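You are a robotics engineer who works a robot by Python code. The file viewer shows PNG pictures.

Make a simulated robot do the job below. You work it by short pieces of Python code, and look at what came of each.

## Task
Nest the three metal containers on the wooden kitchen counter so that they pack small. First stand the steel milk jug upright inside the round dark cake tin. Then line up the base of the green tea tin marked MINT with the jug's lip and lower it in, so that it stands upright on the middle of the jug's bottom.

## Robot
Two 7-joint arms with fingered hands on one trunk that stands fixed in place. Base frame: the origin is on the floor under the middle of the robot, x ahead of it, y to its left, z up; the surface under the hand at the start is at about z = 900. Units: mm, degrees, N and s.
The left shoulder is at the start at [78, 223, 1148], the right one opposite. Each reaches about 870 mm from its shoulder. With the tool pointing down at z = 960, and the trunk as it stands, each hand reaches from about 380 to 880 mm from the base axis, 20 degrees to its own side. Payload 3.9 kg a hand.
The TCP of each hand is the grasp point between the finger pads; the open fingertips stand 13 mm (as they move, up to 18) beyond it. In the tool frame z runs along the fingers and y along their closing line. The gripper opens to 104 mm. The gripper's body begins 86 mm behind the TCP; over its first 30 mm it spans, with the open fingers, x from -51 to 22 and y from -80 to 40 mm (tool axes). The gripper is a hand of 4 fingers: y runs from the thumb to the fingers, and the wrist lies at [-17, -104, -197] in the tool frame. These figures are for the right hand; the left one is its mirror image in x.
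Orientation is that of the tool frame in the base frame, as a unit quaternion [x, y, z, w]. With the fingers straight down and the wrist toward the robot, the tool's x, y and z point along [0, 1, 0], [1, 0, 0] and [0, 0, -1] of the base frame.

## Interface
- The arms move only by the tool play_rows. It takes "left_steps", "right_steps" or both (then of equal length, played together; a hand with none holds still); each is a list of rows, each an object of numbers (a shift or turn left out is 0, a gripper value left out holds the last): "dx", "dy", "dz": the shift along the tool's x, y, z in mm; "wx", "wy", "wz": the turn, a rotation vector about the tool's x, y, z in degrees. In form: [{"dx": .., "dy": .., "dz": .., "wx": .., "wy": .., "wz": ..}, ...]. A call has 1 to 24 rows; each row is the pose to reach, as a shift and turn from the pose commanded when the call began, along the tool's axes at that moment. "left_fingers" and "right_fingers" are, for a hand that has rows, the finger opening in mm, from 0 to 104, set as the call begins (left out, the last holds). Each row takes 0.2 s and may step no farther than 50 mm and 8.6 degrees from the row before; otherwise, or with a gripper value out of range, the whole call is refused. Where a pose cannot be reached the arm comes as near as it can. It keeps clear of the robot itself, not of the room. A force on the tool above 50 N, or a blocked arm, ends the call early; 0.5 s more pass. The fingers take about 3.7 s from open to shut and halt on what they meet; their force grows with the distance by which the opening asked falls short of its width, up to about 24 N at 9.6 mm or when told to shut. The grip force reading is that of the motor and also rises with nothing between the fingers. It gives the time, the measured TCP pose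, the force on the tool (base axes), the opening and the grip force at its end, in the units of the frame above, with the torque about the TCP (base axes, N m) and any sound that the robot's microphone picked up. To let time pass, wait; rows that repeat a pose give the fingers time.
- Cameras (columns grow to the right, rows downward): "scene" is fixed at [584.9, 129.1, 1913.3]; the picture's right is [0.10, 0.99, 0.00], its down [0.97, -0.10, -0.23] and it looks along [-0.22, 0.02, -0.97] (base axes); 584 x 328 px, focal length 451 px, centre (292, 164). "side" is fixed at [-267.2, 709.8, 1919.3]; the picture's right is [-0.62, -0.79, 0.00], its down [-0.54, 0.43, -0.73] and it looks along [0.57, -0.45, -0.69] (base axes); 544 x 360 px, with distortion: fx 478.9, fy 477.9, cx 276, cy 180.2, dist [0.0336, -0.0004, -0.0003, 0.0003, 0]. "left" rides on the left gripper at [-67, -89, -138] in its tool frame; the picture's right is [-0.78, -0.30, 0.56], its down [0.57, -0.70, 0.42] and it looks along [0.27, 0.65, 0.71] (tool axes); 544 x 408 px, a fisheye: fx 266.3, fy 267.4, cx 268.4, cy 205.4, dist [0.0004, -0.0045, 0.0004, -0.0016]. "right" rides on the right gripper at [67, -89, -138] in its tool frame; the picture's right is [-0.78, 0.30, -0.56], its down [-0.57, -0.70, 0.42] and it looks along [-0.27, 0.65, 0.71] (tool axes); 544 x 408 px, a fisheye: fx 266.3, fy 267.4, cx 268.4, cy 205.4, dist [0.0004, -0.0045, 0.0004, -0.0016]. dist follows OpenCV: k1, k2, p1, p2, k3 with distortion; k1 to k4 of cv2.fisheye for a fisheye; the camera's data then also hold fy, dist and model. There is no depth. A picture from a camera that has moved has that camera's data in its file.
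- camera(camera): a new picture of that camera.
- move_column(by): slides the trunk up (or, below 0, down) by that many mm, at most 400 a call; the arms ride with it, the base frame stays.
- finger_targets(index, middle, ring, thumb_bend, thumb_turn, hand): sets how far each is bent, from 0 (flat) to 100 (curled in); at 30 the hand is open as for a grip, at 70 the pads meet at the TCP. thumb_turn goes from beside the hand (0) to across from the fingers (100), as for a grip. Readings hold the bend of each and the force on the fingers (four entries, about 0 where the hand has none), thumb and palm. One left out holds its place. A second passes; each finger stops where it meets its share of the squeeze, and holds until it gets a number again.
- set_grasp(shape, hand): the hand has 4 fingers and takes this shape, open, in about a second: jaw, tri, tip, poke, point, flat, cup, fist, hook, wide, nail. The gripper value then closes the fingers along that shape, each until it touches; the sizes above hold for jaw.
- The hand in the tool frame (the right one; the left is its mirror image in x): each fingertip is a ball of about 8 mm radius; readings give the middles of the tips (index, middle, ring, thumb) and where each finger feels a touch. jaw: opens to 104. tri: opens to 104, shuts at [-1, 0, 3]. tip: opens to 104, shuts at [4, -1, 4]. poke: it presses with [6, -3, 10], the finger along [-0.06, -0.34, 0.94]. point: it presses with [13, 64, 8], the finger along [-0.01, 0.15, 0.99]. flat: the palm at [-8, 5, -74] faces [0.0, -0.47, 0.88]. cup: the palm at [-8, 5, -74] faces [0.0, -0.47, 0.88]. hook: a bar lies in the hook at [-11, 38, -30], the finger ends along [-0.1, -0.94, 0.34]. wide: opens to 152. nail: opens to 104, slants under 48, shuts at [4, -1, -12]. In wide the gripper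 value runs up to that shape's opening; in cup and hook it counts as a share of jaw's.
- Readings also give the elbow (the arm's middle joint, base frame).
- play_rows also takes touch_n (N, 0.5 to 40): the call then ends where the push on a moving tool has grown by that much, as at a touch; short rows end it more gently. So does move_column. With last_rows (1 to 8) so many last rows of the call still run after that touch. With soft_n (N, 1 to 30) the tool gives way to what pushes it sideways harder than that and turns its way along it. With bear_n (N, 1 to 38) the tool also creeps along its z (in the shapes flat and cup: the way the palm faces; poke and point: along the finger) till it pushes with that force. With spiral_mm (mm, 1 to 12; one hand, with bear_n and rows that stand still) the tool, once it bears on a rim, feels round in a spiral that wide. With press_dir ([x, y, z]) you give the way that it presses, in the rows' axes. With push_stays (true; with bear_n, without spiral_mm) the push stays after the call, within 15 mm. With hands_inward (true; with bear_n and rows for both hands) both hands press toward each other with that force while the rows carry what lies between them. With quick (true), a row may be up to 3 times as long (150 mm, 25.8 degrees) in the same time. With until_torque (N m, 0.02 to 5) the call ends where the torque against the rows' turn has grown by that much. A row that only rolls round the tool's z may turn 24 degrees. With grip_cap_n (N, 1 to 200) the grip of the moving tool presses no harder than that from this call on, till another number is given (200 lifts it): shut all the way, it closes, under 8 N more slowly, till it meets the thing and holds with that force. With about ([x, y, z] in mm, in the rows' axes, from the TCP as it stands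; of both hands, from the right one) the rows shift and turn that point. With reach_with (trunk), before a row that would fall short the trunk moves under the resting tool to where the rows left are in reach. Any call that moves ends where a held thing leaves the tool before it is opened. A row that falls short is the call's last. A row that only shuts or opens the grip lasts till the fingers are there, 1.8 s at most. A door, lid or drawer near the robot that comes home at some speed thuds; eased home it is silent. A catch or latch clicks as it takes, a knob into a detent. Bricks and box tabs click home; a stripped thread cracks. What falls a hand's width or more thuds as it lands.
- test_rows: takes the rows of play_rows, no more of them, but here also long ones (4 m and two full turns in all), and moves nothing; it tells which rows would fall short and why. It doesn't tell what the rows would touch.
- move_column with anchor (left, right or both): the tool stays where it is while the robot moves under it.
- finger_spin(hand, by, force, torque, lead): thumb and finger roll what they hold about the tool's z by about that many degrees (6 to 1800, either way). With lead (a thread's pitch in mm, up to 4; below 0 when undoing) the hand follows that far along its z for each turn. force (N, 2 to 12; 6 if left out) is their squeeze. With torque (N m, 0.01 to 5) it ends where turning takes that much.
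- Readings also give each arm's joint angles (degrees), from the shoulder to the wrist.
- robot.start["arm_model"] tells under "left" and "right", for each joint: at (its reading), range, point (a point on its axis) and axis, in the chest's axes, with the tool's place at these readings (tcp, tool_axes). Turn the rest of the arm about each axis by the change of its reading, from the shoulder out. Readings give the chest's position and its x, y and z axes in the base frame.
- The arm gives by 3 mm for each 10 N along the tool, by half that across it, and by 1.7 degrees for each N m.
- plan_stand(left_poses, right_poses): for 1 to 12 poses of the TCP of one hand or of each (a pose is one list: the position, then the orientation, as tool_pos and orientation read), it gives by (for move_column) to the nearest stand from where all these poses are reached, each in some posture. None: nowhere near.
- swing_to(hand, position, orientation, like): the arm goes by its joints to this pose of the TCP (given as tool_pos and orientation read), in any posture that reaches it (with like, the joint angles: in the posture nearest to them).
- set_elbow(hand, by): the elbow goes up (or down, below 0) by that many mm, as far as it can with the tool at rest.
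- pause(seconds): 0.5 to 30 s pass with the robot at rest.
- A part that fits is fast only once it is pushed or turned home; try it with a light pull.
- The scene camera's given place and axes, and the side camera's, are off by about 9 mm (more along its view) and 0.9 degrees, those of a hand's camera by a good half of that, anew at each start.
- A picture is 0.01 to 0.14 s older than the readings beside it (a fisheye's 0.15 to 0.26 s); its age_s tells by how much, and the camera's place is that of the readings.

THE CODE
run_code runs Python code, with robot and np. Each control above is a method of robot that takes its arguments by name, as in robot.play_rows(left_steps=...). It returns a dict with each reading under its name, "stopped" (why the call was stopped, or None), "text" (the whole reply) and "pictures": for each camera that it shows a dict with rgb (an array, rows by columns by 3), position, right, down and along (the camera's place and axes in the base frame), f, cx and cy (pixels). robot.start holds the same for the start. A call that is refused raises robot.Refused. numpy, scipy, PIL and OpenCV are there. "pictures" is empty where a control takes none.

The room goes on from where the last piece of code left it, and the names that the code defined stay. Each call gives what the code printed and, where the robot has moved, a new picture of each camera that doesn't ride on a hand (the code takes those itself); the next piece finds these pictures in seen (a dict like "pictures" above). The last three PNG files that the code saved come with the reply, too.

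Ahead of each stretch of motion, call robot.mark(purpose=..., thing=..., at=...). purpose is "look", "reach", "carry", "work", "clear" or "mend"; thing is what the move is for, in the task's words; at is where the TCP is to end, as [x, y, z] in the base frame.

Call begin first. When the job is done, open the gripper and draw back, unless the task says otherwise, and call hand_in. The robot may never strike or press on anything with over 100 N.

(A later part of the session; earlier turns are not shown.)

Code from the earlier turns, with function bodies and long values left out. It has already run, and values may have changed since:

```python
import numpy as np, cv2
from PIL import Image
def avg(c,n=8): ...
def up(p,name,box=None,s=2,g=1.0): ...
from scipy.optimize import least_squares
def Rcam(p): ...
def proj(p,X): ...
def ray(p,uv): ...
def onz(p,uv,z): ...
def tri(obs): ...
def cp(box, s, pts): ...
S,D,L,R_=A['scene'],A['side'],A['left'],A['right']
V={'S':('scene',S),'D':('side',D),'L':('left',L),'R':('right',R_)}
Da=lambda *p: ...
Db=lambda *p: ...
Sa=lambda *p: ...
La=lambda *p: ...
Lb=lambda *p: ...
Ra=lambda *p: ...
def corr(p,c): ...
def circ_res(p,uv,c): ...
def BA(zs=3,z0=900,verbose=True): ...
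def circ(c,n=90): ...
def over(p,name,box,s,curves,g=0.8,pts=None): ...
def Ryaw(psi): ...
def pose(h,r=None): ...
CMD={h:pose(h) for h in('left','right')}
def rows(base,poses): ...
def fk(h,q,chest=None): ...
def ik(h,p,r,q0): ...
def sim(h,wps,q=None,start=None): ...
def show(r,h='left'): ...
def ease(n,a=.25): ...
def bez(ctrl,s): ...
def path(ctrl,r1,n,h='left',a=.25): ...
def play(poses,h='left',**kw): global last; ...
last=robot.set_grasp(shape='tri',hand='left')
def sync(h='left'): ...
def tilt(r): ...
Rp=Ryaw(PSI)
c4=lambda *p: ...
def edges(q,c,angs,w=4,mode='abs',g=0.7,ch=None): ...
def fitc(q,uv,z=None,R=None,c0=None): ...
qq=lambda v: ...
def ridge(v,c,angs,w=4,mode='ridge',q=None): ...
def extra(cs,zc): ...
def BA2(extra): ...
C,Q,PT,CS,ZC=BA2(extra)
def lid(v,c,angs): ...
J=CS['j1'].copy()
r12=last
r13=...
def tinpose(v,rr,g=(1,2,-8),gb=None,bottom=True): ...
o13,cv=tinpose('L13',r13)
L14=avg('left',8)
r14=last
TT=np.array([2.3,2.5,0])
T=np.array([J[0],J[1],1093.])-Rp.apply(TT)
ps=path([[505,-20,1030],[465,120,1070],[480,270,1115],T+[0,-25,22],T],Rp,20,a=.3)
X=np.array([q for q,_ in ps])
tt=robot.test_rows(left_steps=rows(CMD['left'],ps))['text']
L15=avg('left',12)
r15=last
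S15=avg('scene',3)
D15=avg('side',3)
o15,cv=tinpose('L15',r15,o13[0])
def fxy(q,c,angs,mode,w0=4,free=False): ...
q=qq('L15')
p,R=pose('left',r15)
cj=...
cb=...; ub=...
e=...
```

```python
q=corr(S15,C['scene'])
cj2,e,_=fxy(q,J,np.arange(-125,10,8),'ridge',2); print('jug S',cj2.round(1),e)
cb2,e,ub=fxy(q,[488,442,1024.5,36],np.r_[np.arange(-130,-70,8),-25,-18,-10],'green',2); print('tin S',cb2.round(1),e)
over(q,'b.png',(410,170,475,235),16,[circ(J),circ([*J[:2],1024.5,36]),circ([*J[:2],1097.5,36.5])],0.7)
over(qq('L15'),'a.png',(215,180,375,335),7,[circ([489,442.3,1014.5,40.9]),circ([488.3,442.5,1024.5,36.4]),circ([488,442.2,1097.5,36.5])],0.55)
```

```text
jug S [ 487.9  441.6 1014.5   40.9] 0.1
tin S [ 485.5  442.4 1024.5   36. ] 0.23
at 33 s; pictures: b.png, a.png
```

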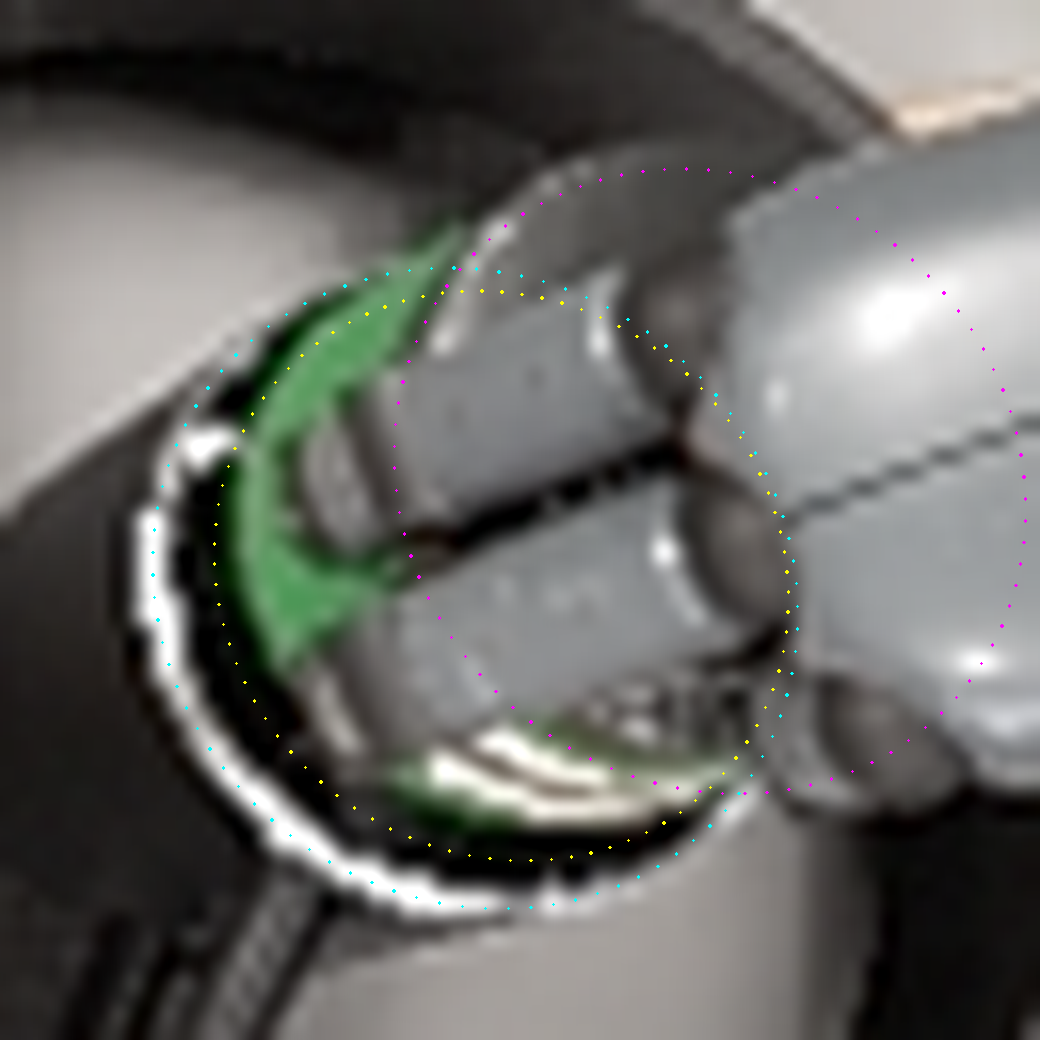

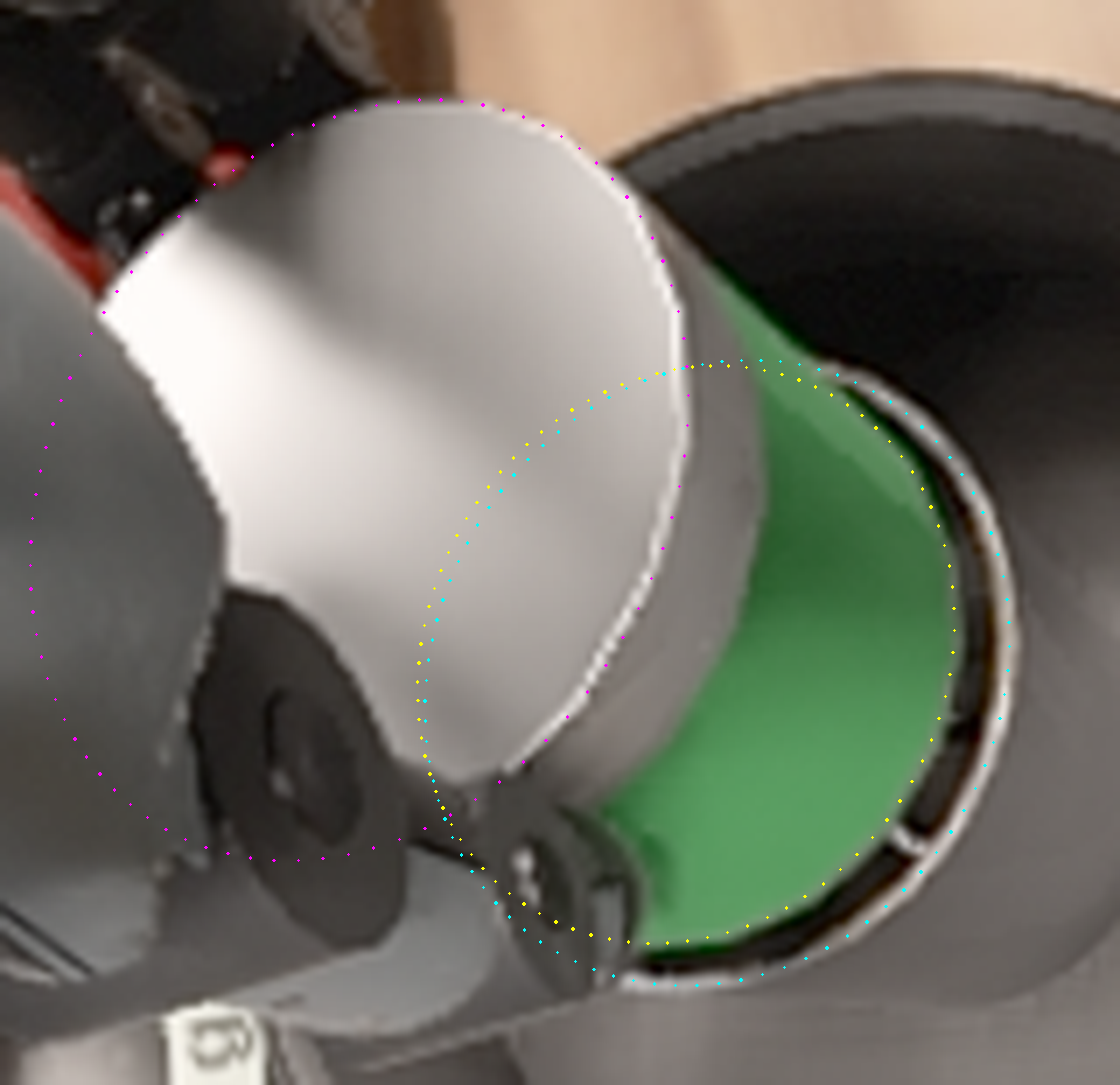

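```python
sync(); p=CMD['left'][0]; xy=p[:2]+[1.7,-0.4]
zs=[1086,1082,1078,1074,1069,1064,1059,1054,1049,1044,1039,1035,1031.5,1029,1027.5]
robot.mark(purpose='carry',thing='green tea tin marked MINT',at=[float(xy[0]),float(xy[1]),1027.5])
r=play([([*xy,z],Rp) for z in zs],touch_n=3.5)
L16=avg('left',12); r16=last; V['L16']=('left',L16); S16=avg('scene',3); D16=avg('side',3)
q=qq('L16'); p,R=pose('left')
cj,e,uj=fxy(q,[489,442,1014.5,40.9],np.arange(125,215,5),'ridge',3); print('jug L',cj.round(1),e)
ct,e,ut=fxy(q,[489,442,p[2]+7.6,36.5],np.arange(130,300,5),'abs',4); print('tin top L',ct.round(1),e)
over(q,'a.png',(205,170,400,350),6.5,[circ(cj),circ(ct)],0.55)
over(corr(S16,C['scene']),'b.png',(405,170,475,240),14,[circ(J),circ([*J[:2],p[2]+7.6,36.5])],0.7)
```

```text
t 36.8 stopped None
  tool_pos [489.4, 445.0, 1027.8]
  orientation [0.991, 0.13, 0.0, -0.001]
  wrist_force [-0.2, -0.1, -0.6]
  wrist_torque [-0.01, 0.02, 0.03]
  grip_width 66.3
  gripper_force 17.5
  bend [43.0, 45.0, 100.0, 46.0, 100.0]
  finger forces [8.1, 8.3, 0.0, 0.1, 15.6, 0.1]
  fingertips [[-10.3, 42.1, 4.1], [10.3, 40.7, 3.3], [30.2, -4.2, -63.4], [1.1, -38.8, 2.9]]
  joint angles [18.4, 83.9, 3.8, 91.0, 119.1, -95.2, -60.6]
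  chest [-0.5, 1.0, 1148.9]
  + left_touch [[-9.2, 37.0, 5.1], [10.4, 35.9, 4.0], None, [-0.1, -33.3, 2.6]]
  + left joints allow a turn about the tool's z of [110.0, -230.0]
left 4.572304031971675
scene 0.5355877683633015
side 0.5440567257990312
jug L [ 488.6  443.3 1014.5   40.9] 0.09
tin top L [ 491.6  441.6 1035.4   36.5] 0.22
at 37 s; pictures: scene, side, a.png, b.png
```

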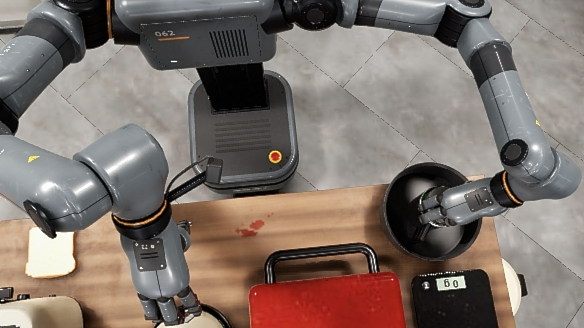

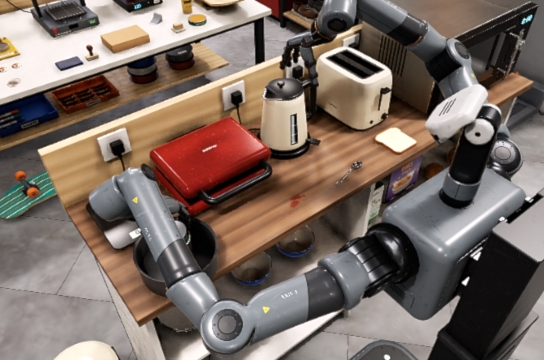

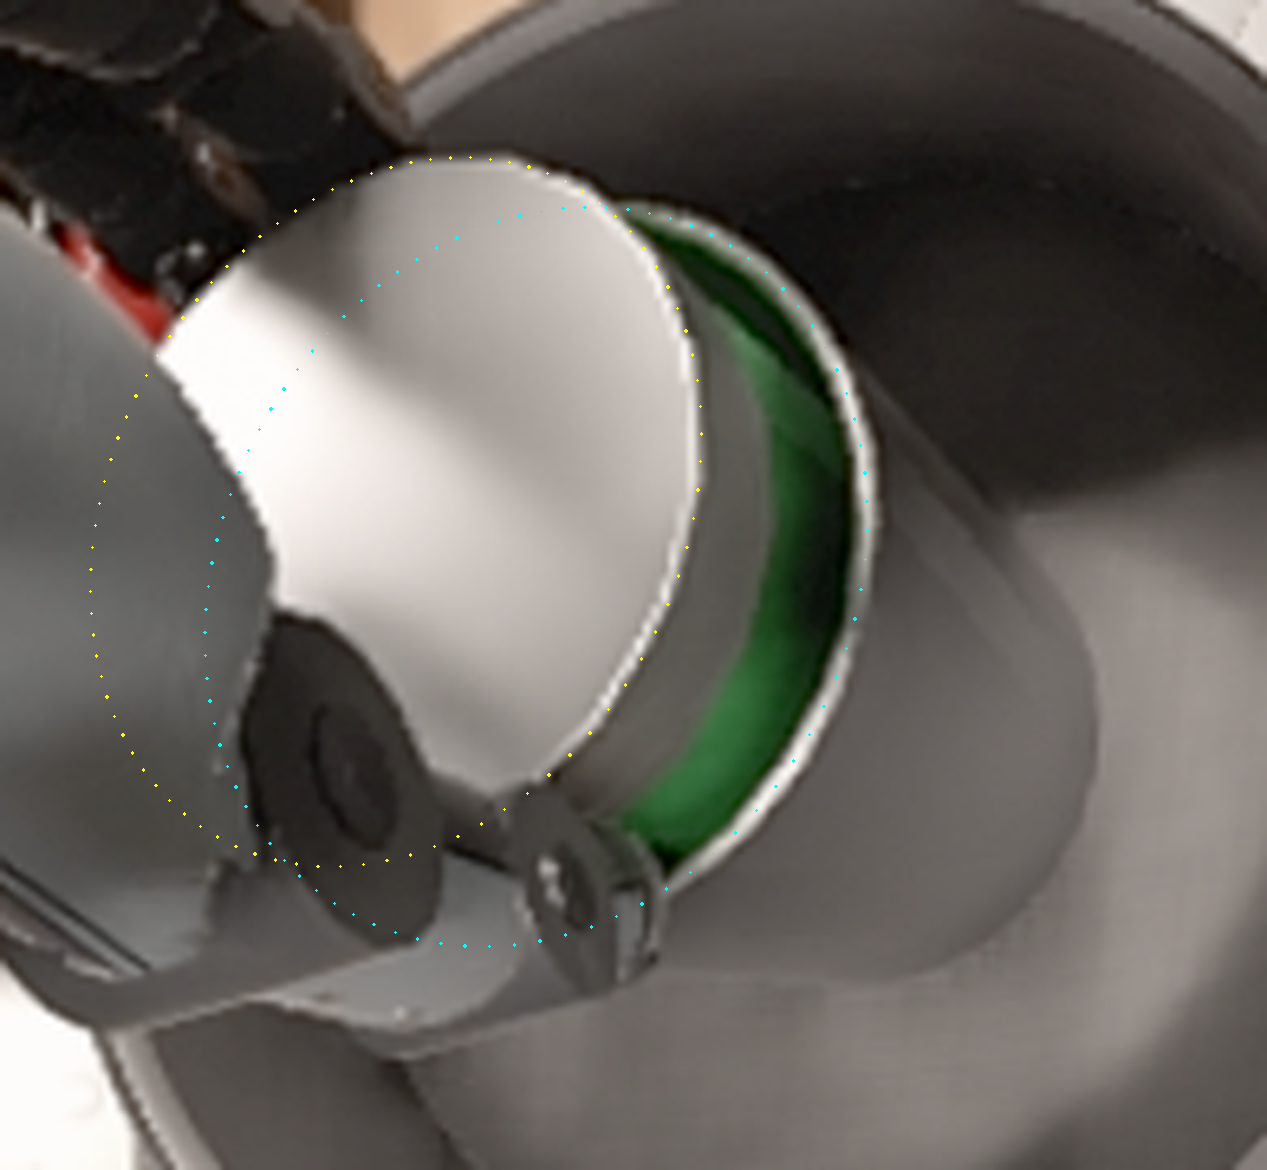

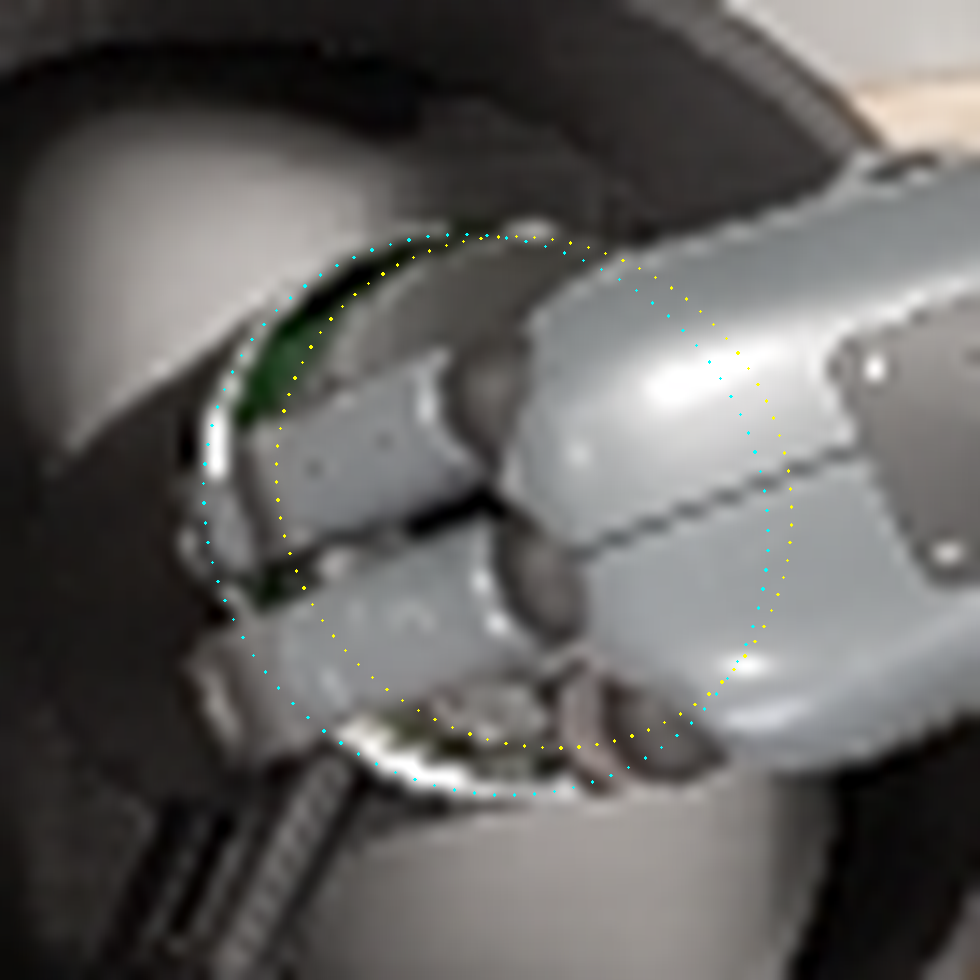

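```python
sync(); p=CMD['left'][0]; T=p+[-1.4,0,-1.5]
robot.mark(purpose='carry',thing='green tea tin marked MINT',at=T.tolist())
r=play([(p+(T-p)*.5,CMD['left'][1]),(T,CMD['left'][1])],grip_cap_n=5,touch_n=3.5)
L17=avg('left',12); r17=last; V['L17']=('left',L17); S17=avg('scene',3)
q=qq('L17'); p,R=pose('left')
cj,e,uj=fxy(q,[489,442,1014.5,40.9],np.arange(125,215,5),'ridge',3); print('jug L',cj.round(1),e)
ct,e,ut=fxy(q,[490,442,p[2]+8,36.5],np.arange(130,300,5),'abs',4); print('tin top L',ct.round(1),e)
over(q,'a.png',(205,170,400,350),6.5,[circ(cj),circ(ct)],0.55)
over(corr(S17,C['scene']),'b.png',(405,170,475,240),14,[circ(J),circ([*J[:2],p[2]+8,36.5])],0.7)
```

```text
t 37.7 stopped None
  tool_pos [486.8, 444.2, 1026.8]
  orientation [0.991, 0.13, 0.0, -0.001]
  wrist_force [0.4, -0.2, -2.1]
  wrist_torque [-0.03, -0.03, -0.02]
  grip_width 66.5
  gripper_force 5.7
  bend [43.0, 44.0, 100.0, 46.0, 99.0]
  finger forces [3.1, 3.4, 0.0, 0.1, 5.7, 0.0]
  fingertips [[-10.4, 42.5, 3.9], [11.4, 42.1, 3.8], [30.2, -4.2, -63.4], [-0.9, -39.7, 3.5]]
  joint angles [17.5, 84.1, 4.4, 91.5, 119.3, -94.8, -60.7]
  chest [-0.5, 1.0, 1148.9]
  + left_touch [[-9.3, 36.7, 3.9], [10.7, 35.9, 3.3], None, [-0.5, -32.4, 2.8]]
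  + left joints allow a turn about the tool's z of [110.0, -230.0]
left 5.611679098980537
scene 0.53561660858743
jug L [ 487.8  443.6 1014.5   40.9] 0.09
tin top L [ 488.5  441.7 1034.8   36.5] 0.2
at 38 s; pictures: scene, side, a.png, b.png
```

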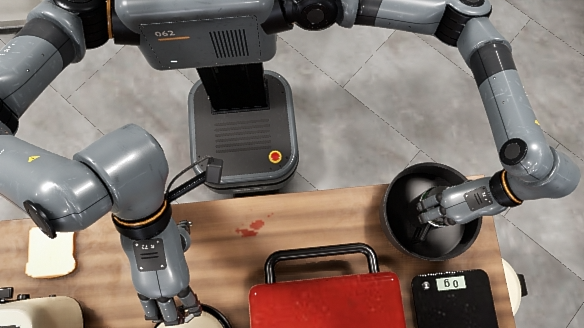

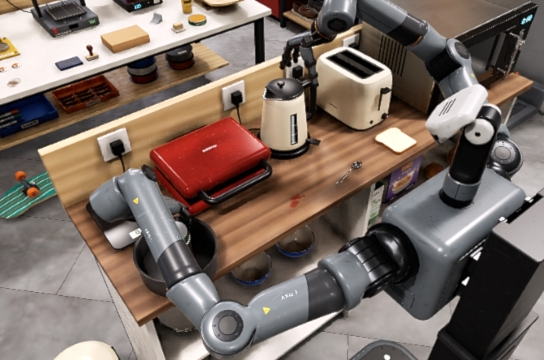

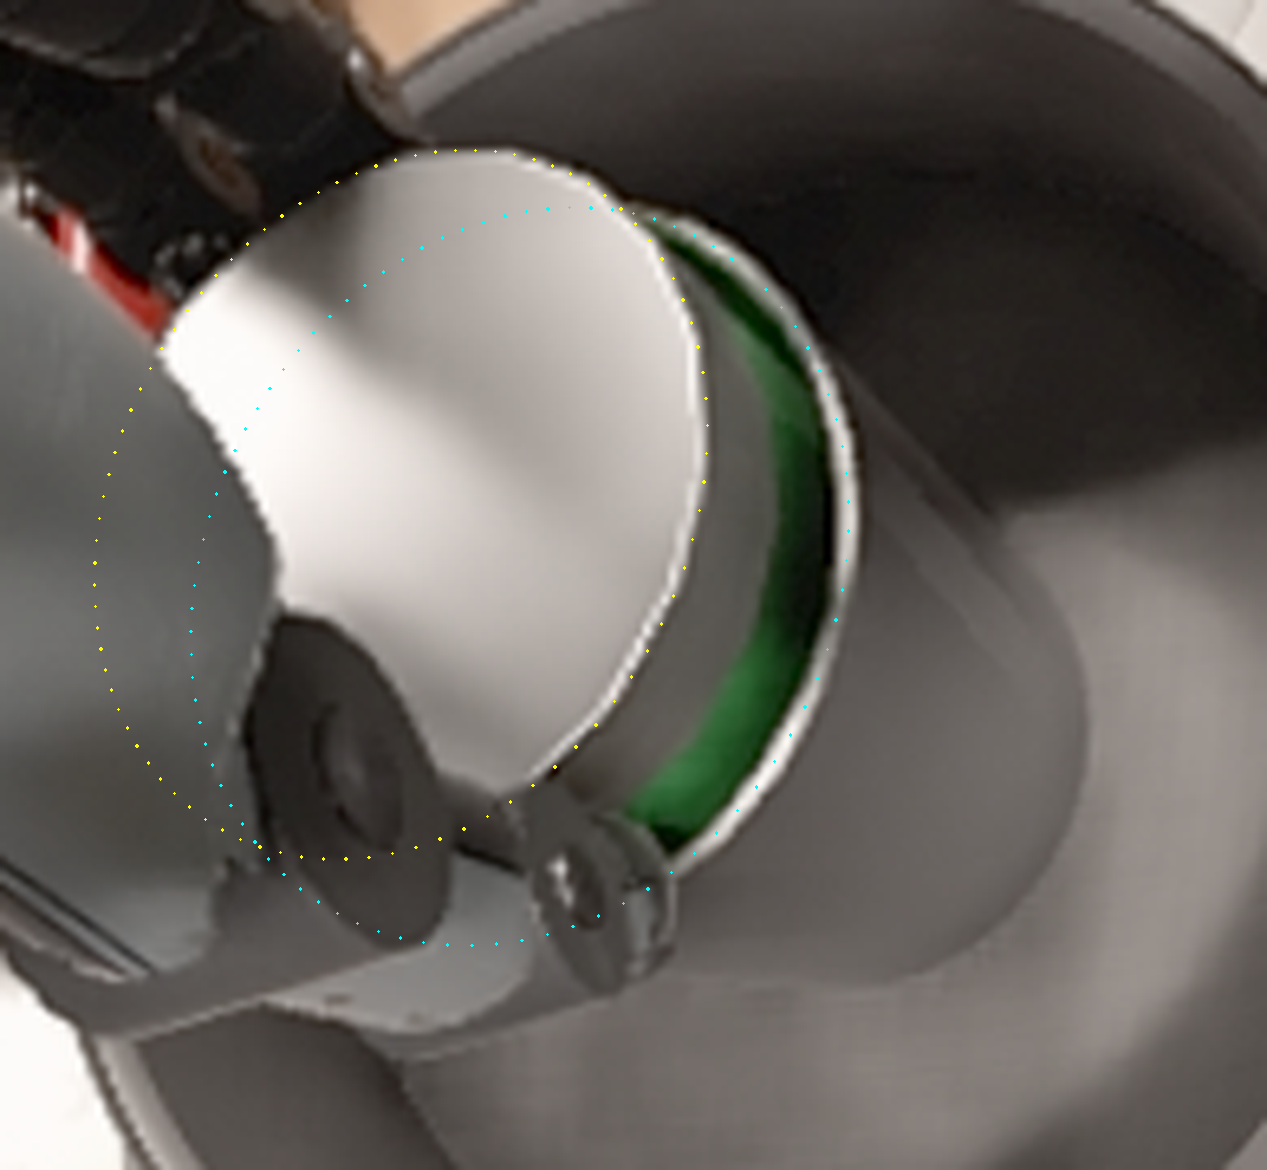

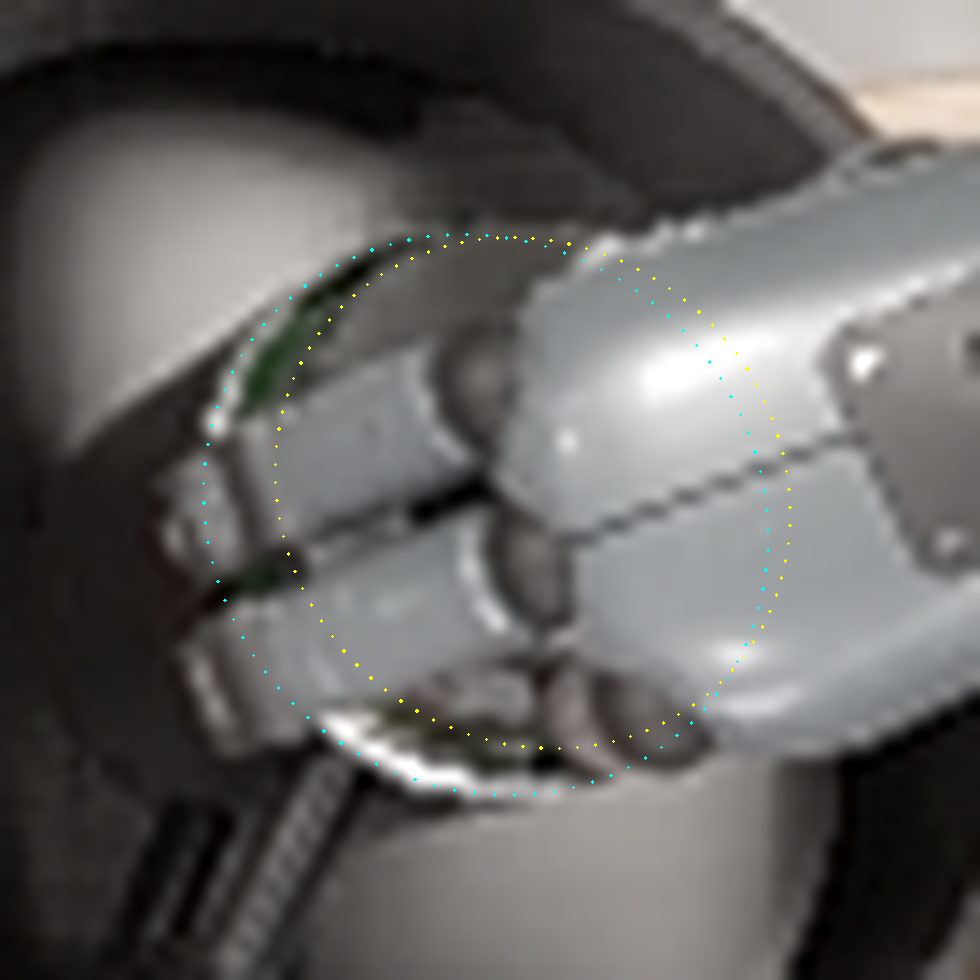

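```python
robot.mark(purpose='clear',thing='green tea tin marked MINT',at=CMD['left'][0].tolist())
r=play([CMD['left']],left_fingers=84)
print([l for l in r['text'].split('\n') if not l.startswith(('left','right','chest','trunk'))])
L18=avg('left',12); r18=last; V['L18']=('left',L18); S18=avg('scene',3)
q=qq('L18')
over(q,'a.png',(205,170,400,350),6.5,[circ(cj),circ([*cj[:2],984,36.5])],0.55)
over(corr(S18,C['scene']),'b.png',(405,170,475,240),14,[circ(J),circ([*J[:2],984,36.5])],0.7)
```

```text
t 39.1 stopped None
  tool_pos [487.0, 444.4, 1026.6]
  orientation [0.991, 0.13, 0.0, -0.001]
  wrist_force [0.1, 0.3, -0.8]
  wrist_torque [-0.01, 0.02, -0.03]
  grip_width 84.7
  gripper_force 0.1
  bend [38.0, 38.0, 96.0, 38.0, 98.0]
  finger forces [0.0, 0.0, 0.1, 0.1, 0.1, 0.0]
  fingertips [[-11.0, 48.8, 3.7], [10.9, 50.5, 4.1], [30.0, -6.5, -54.7], [0.0, -51.4, 3.3]]
  joint angles [17.6, 84.0, 4.3, 91.4, 119.2, -94.9, -60.7]
  chest [-0.6, 1.0, 1148.9]
  + left_mean force [0.07, -0.03, -0.06]
  + right_mean force [-0.02, -0.12, 0.22]
  + left joints allow a turn about the tool's z of [110.0, -230.0]
['time_s: 39.1']
left 3.414225798514255
scene 0.5346872141357064
at 39 s; pictures: scene, side, a.png, b.png
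```

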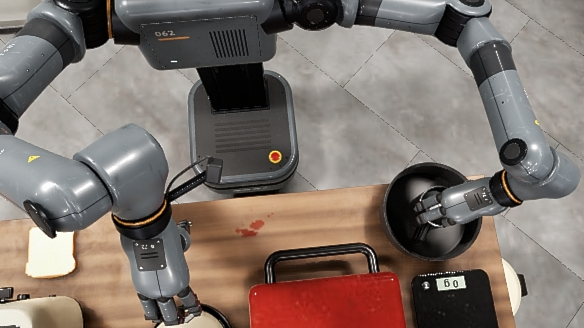

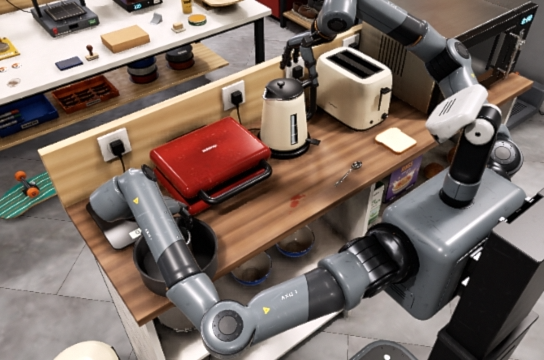

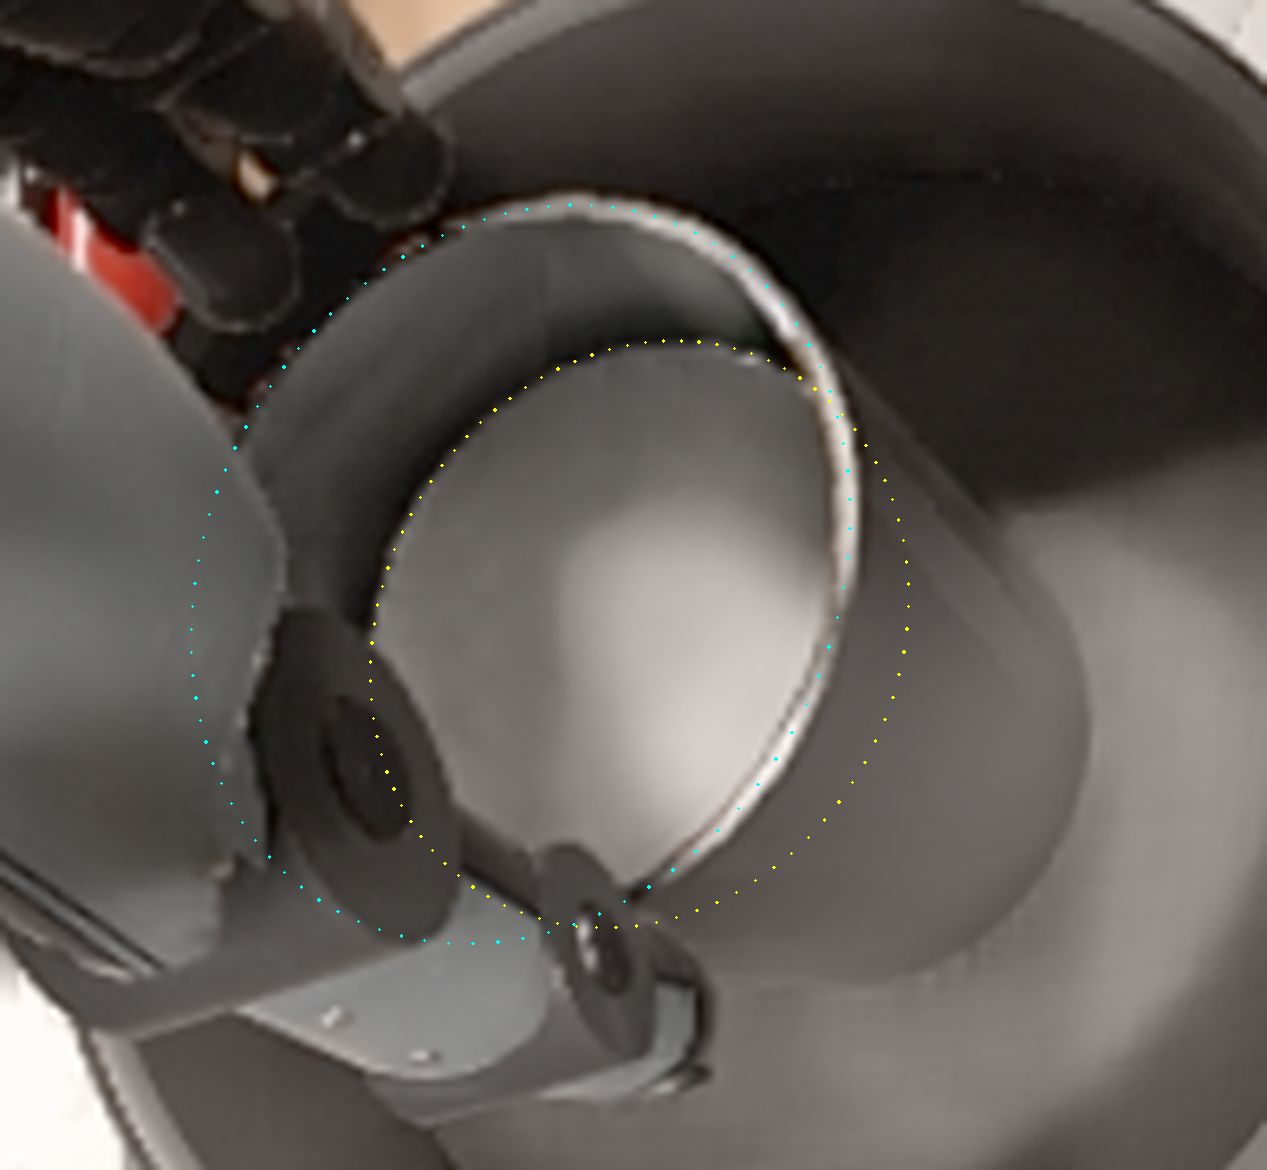

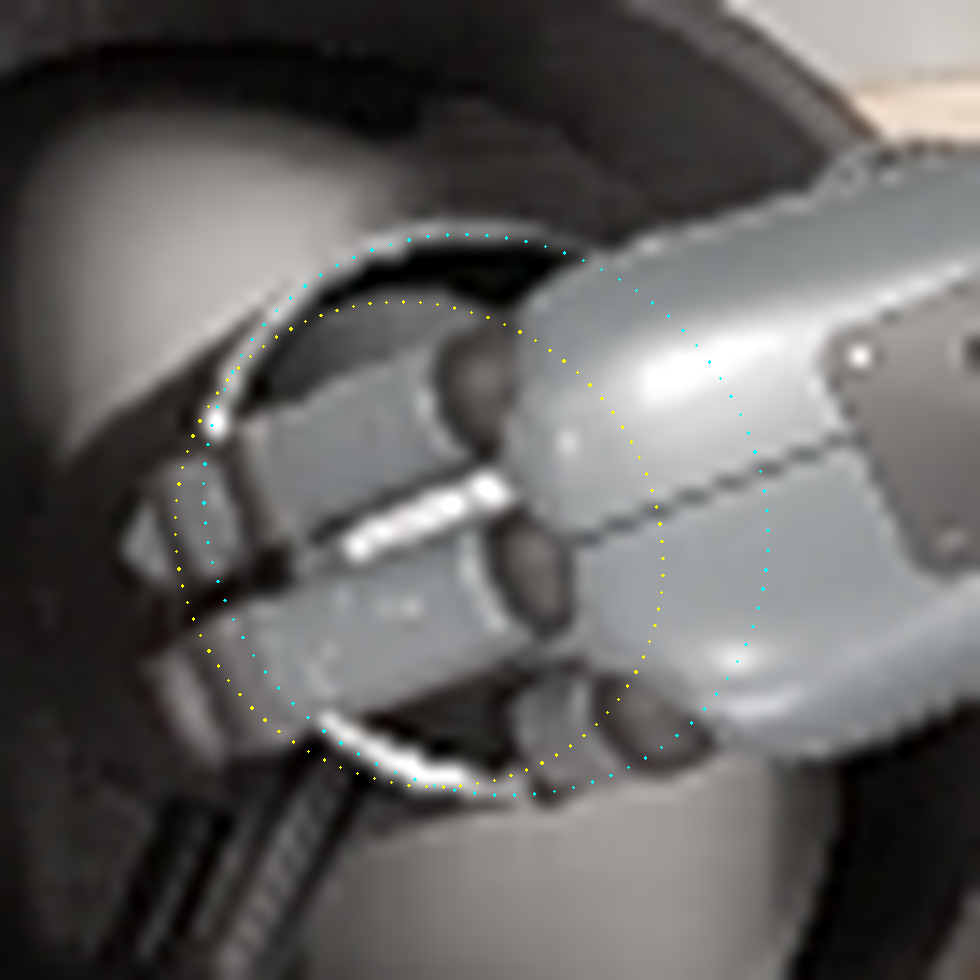

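```python
sync(); p=CMD['left'][0]; T=np.array([475,452,1175.])
ps=path([p+[0,0,70],T],Ryaw(-62),7)
tt=robot.test_rows(left_steps=rows(CMD['left'],ps))['text']; print(tt)
assert tt.startswith('every row')
robot.mark(purpose='clear',thing='green tea tin marked MINT',at=T.tolist())
r=play(ps,left_fingers=104)
L19=avg('left',12); S19=avg('scene',4); D19=avg('side',4); R19=avg('right',6)
qs={'L':corr(L19,C['left']),'S':corr(S19,C['scene']),'D':corr(D19,C['side'])}
ims=[]
for k,q in qs.items():
    cj,e,_=fxy(q,J,np.arange(0,360,10),'ridge',2.5)
    cam=np.asarray(q['position']); a0=np.degrees(np.arctan2(J[1]-cam[1],J[0]-cam[0]))
    ct,e2,_=fxy(q,[*cj[:2],984,36.5],a0+np.arange(-90,91,10),'fall',2)
    print(k,'jug',cj.round(1),e,'tin-jug',(ct-cj)[:2].round(1),e2)
    u=proj(q,J[:3])[0].round().astype(int); w=48 if k=='L' else 30
    ims.append(over(q,None,(u[0]-w,u[1]-w,u[0]+w,u[1]+w),480/(2*w),[circ(cj,50),circ([*cj[:2],984,36.5],50)],0.65))
im=Image.new('RGB',(1440,480)); [im.paste(x,(480*i,0)) for i,x in enumerate(ims)]; im.save('a.png')
im=Image.new('RGB',(1460,900)); im.paste(up(S,None,(0,148,584,328),2.5),(0,0)); im.paste(up(S19,None,(0,148,584,328),2.5),(0,450)); im.save('b.png')
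im=Image.new('RGB',(1400,816)); im.paste(up(R_,None,(0,0,350,408),2),(0,0)); im.paste(up(R19,None,(0,0,350,408),2),(700,0)); im.save('c.png')
```

```text
every row is in reach
left fingertips at the last pose, as now bent (base frame): [[488.0, 404.0, 1171.0], [508.0, 414.0, 1171.0], [498.0, 473.0, 1230.0], [451.0, 498.0, 1172.0]]
t 41.0 stopped None
  tool_pos [475.3, 452.1, 1175.5]
  orientation [0.97, 0.243, 0.003, 0.001]
  wrist_force [-1.0, -0.3, 0.1]
  wrist_torque [-0.01, -0.02, 0.01]
  grip_width 101.0
  gripper_force 0.1
  bend [31.0, 30.0, 95.0, 30.0, 98.0]
  finger forces [0.0, 0.0, 0.0, 0.0, 0.0, 0.1]
  fingertips [[-12.1, 59.6, 2.9], [11.2, 58.7, 4.0], [29.7, -6.6, -53.6], [0.6, -60.0, 1.0]]
  joint angles [30.2, 93.6, 6.9, 86.6, 124.4, -100.8, -42.9]
  chest [-0.5, -0.2, 1148.0]
  + left joints allow a turn about the tool's z of [20.0, -190.0]
left 3.462667349795625
scene 0.5997141490964577
side 0.6100418615008254
right 3.327685715120196
L jug [ 488.9  443.3 1014.5   40.9] 0.25 tin-jug [-0.1  0. ] 0.12
S jug [ 487.7  444.1 1014.5   40.9] 0.63 tin-jug [-0.8 -1.5] 0.22
D jug [ 489.8  441.8 1014.5   40.9] 1.71 tin-jug [-10.8  -1.5] 1.08
at 41 s; pictures: scene, side, a.png, b.png, c.png
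```

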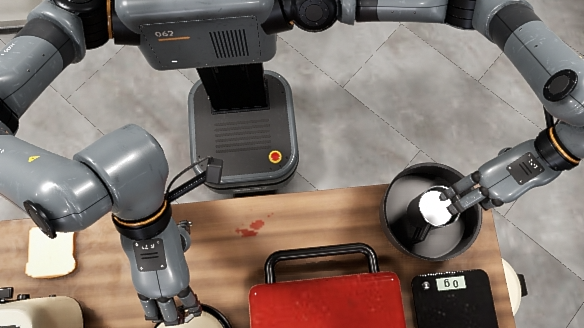

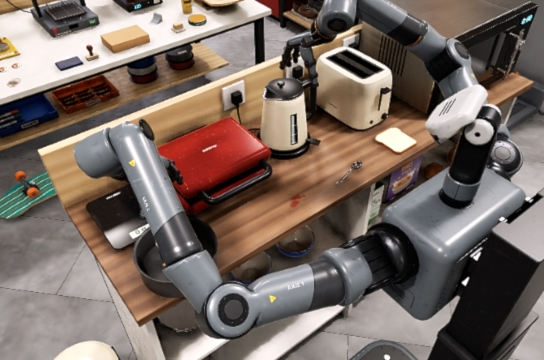

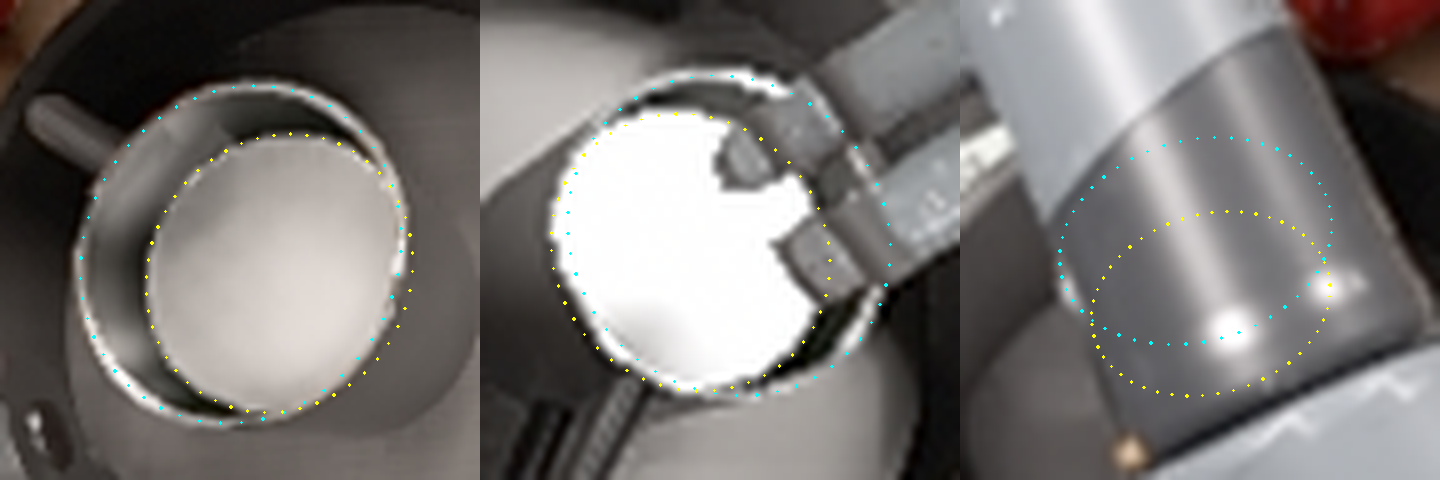

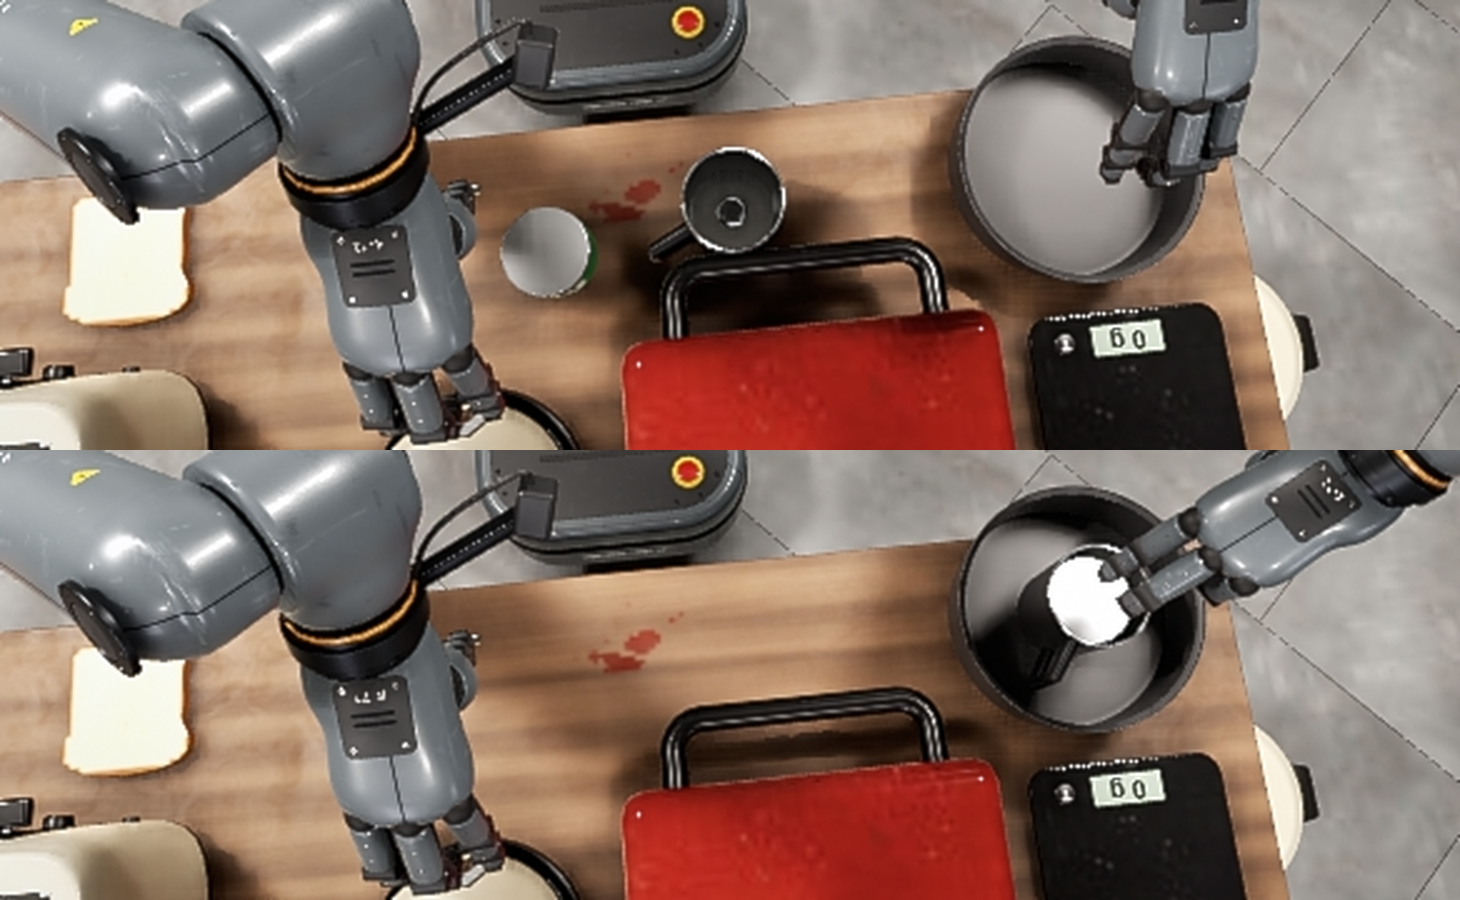

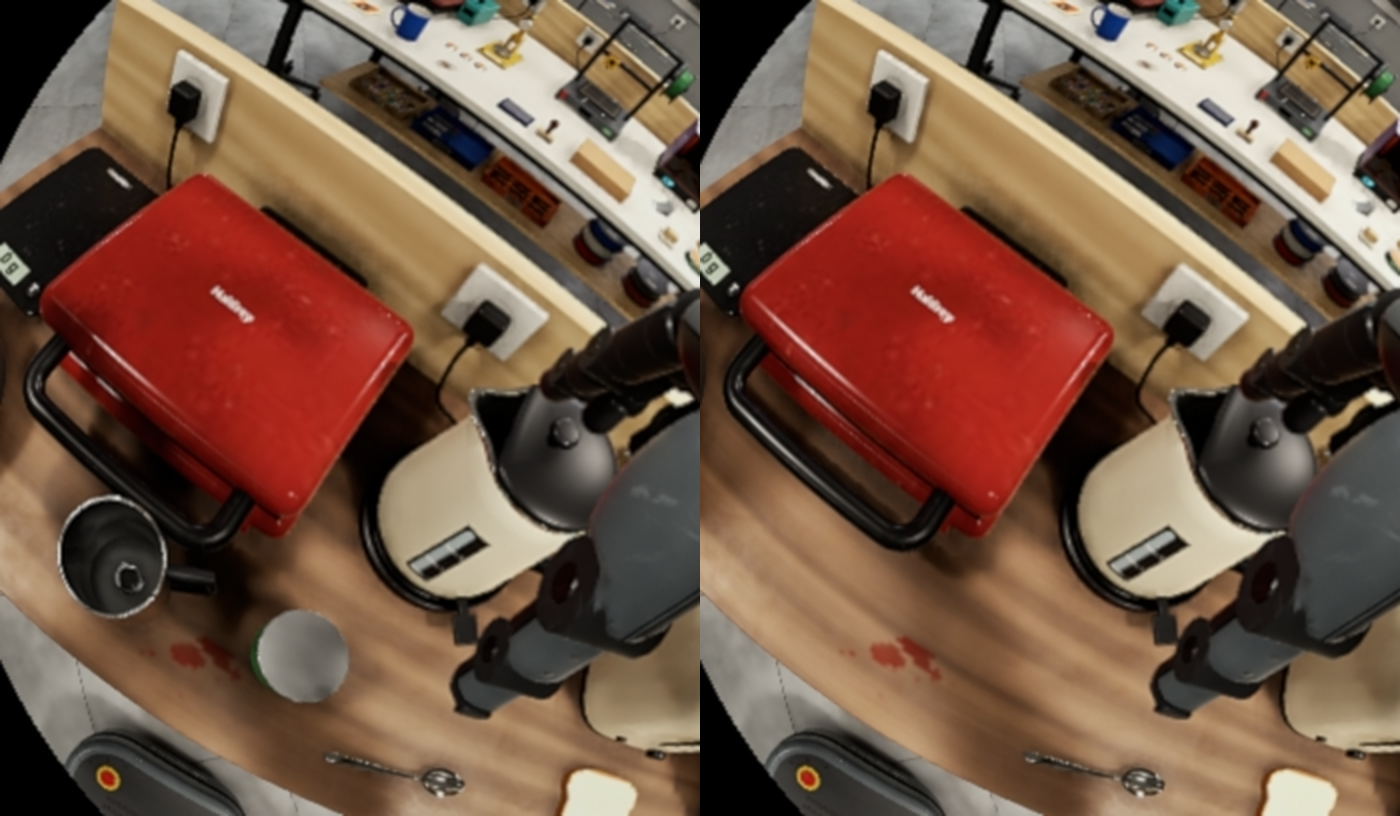

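Request:
hand_in()

```text
Handed in.
```

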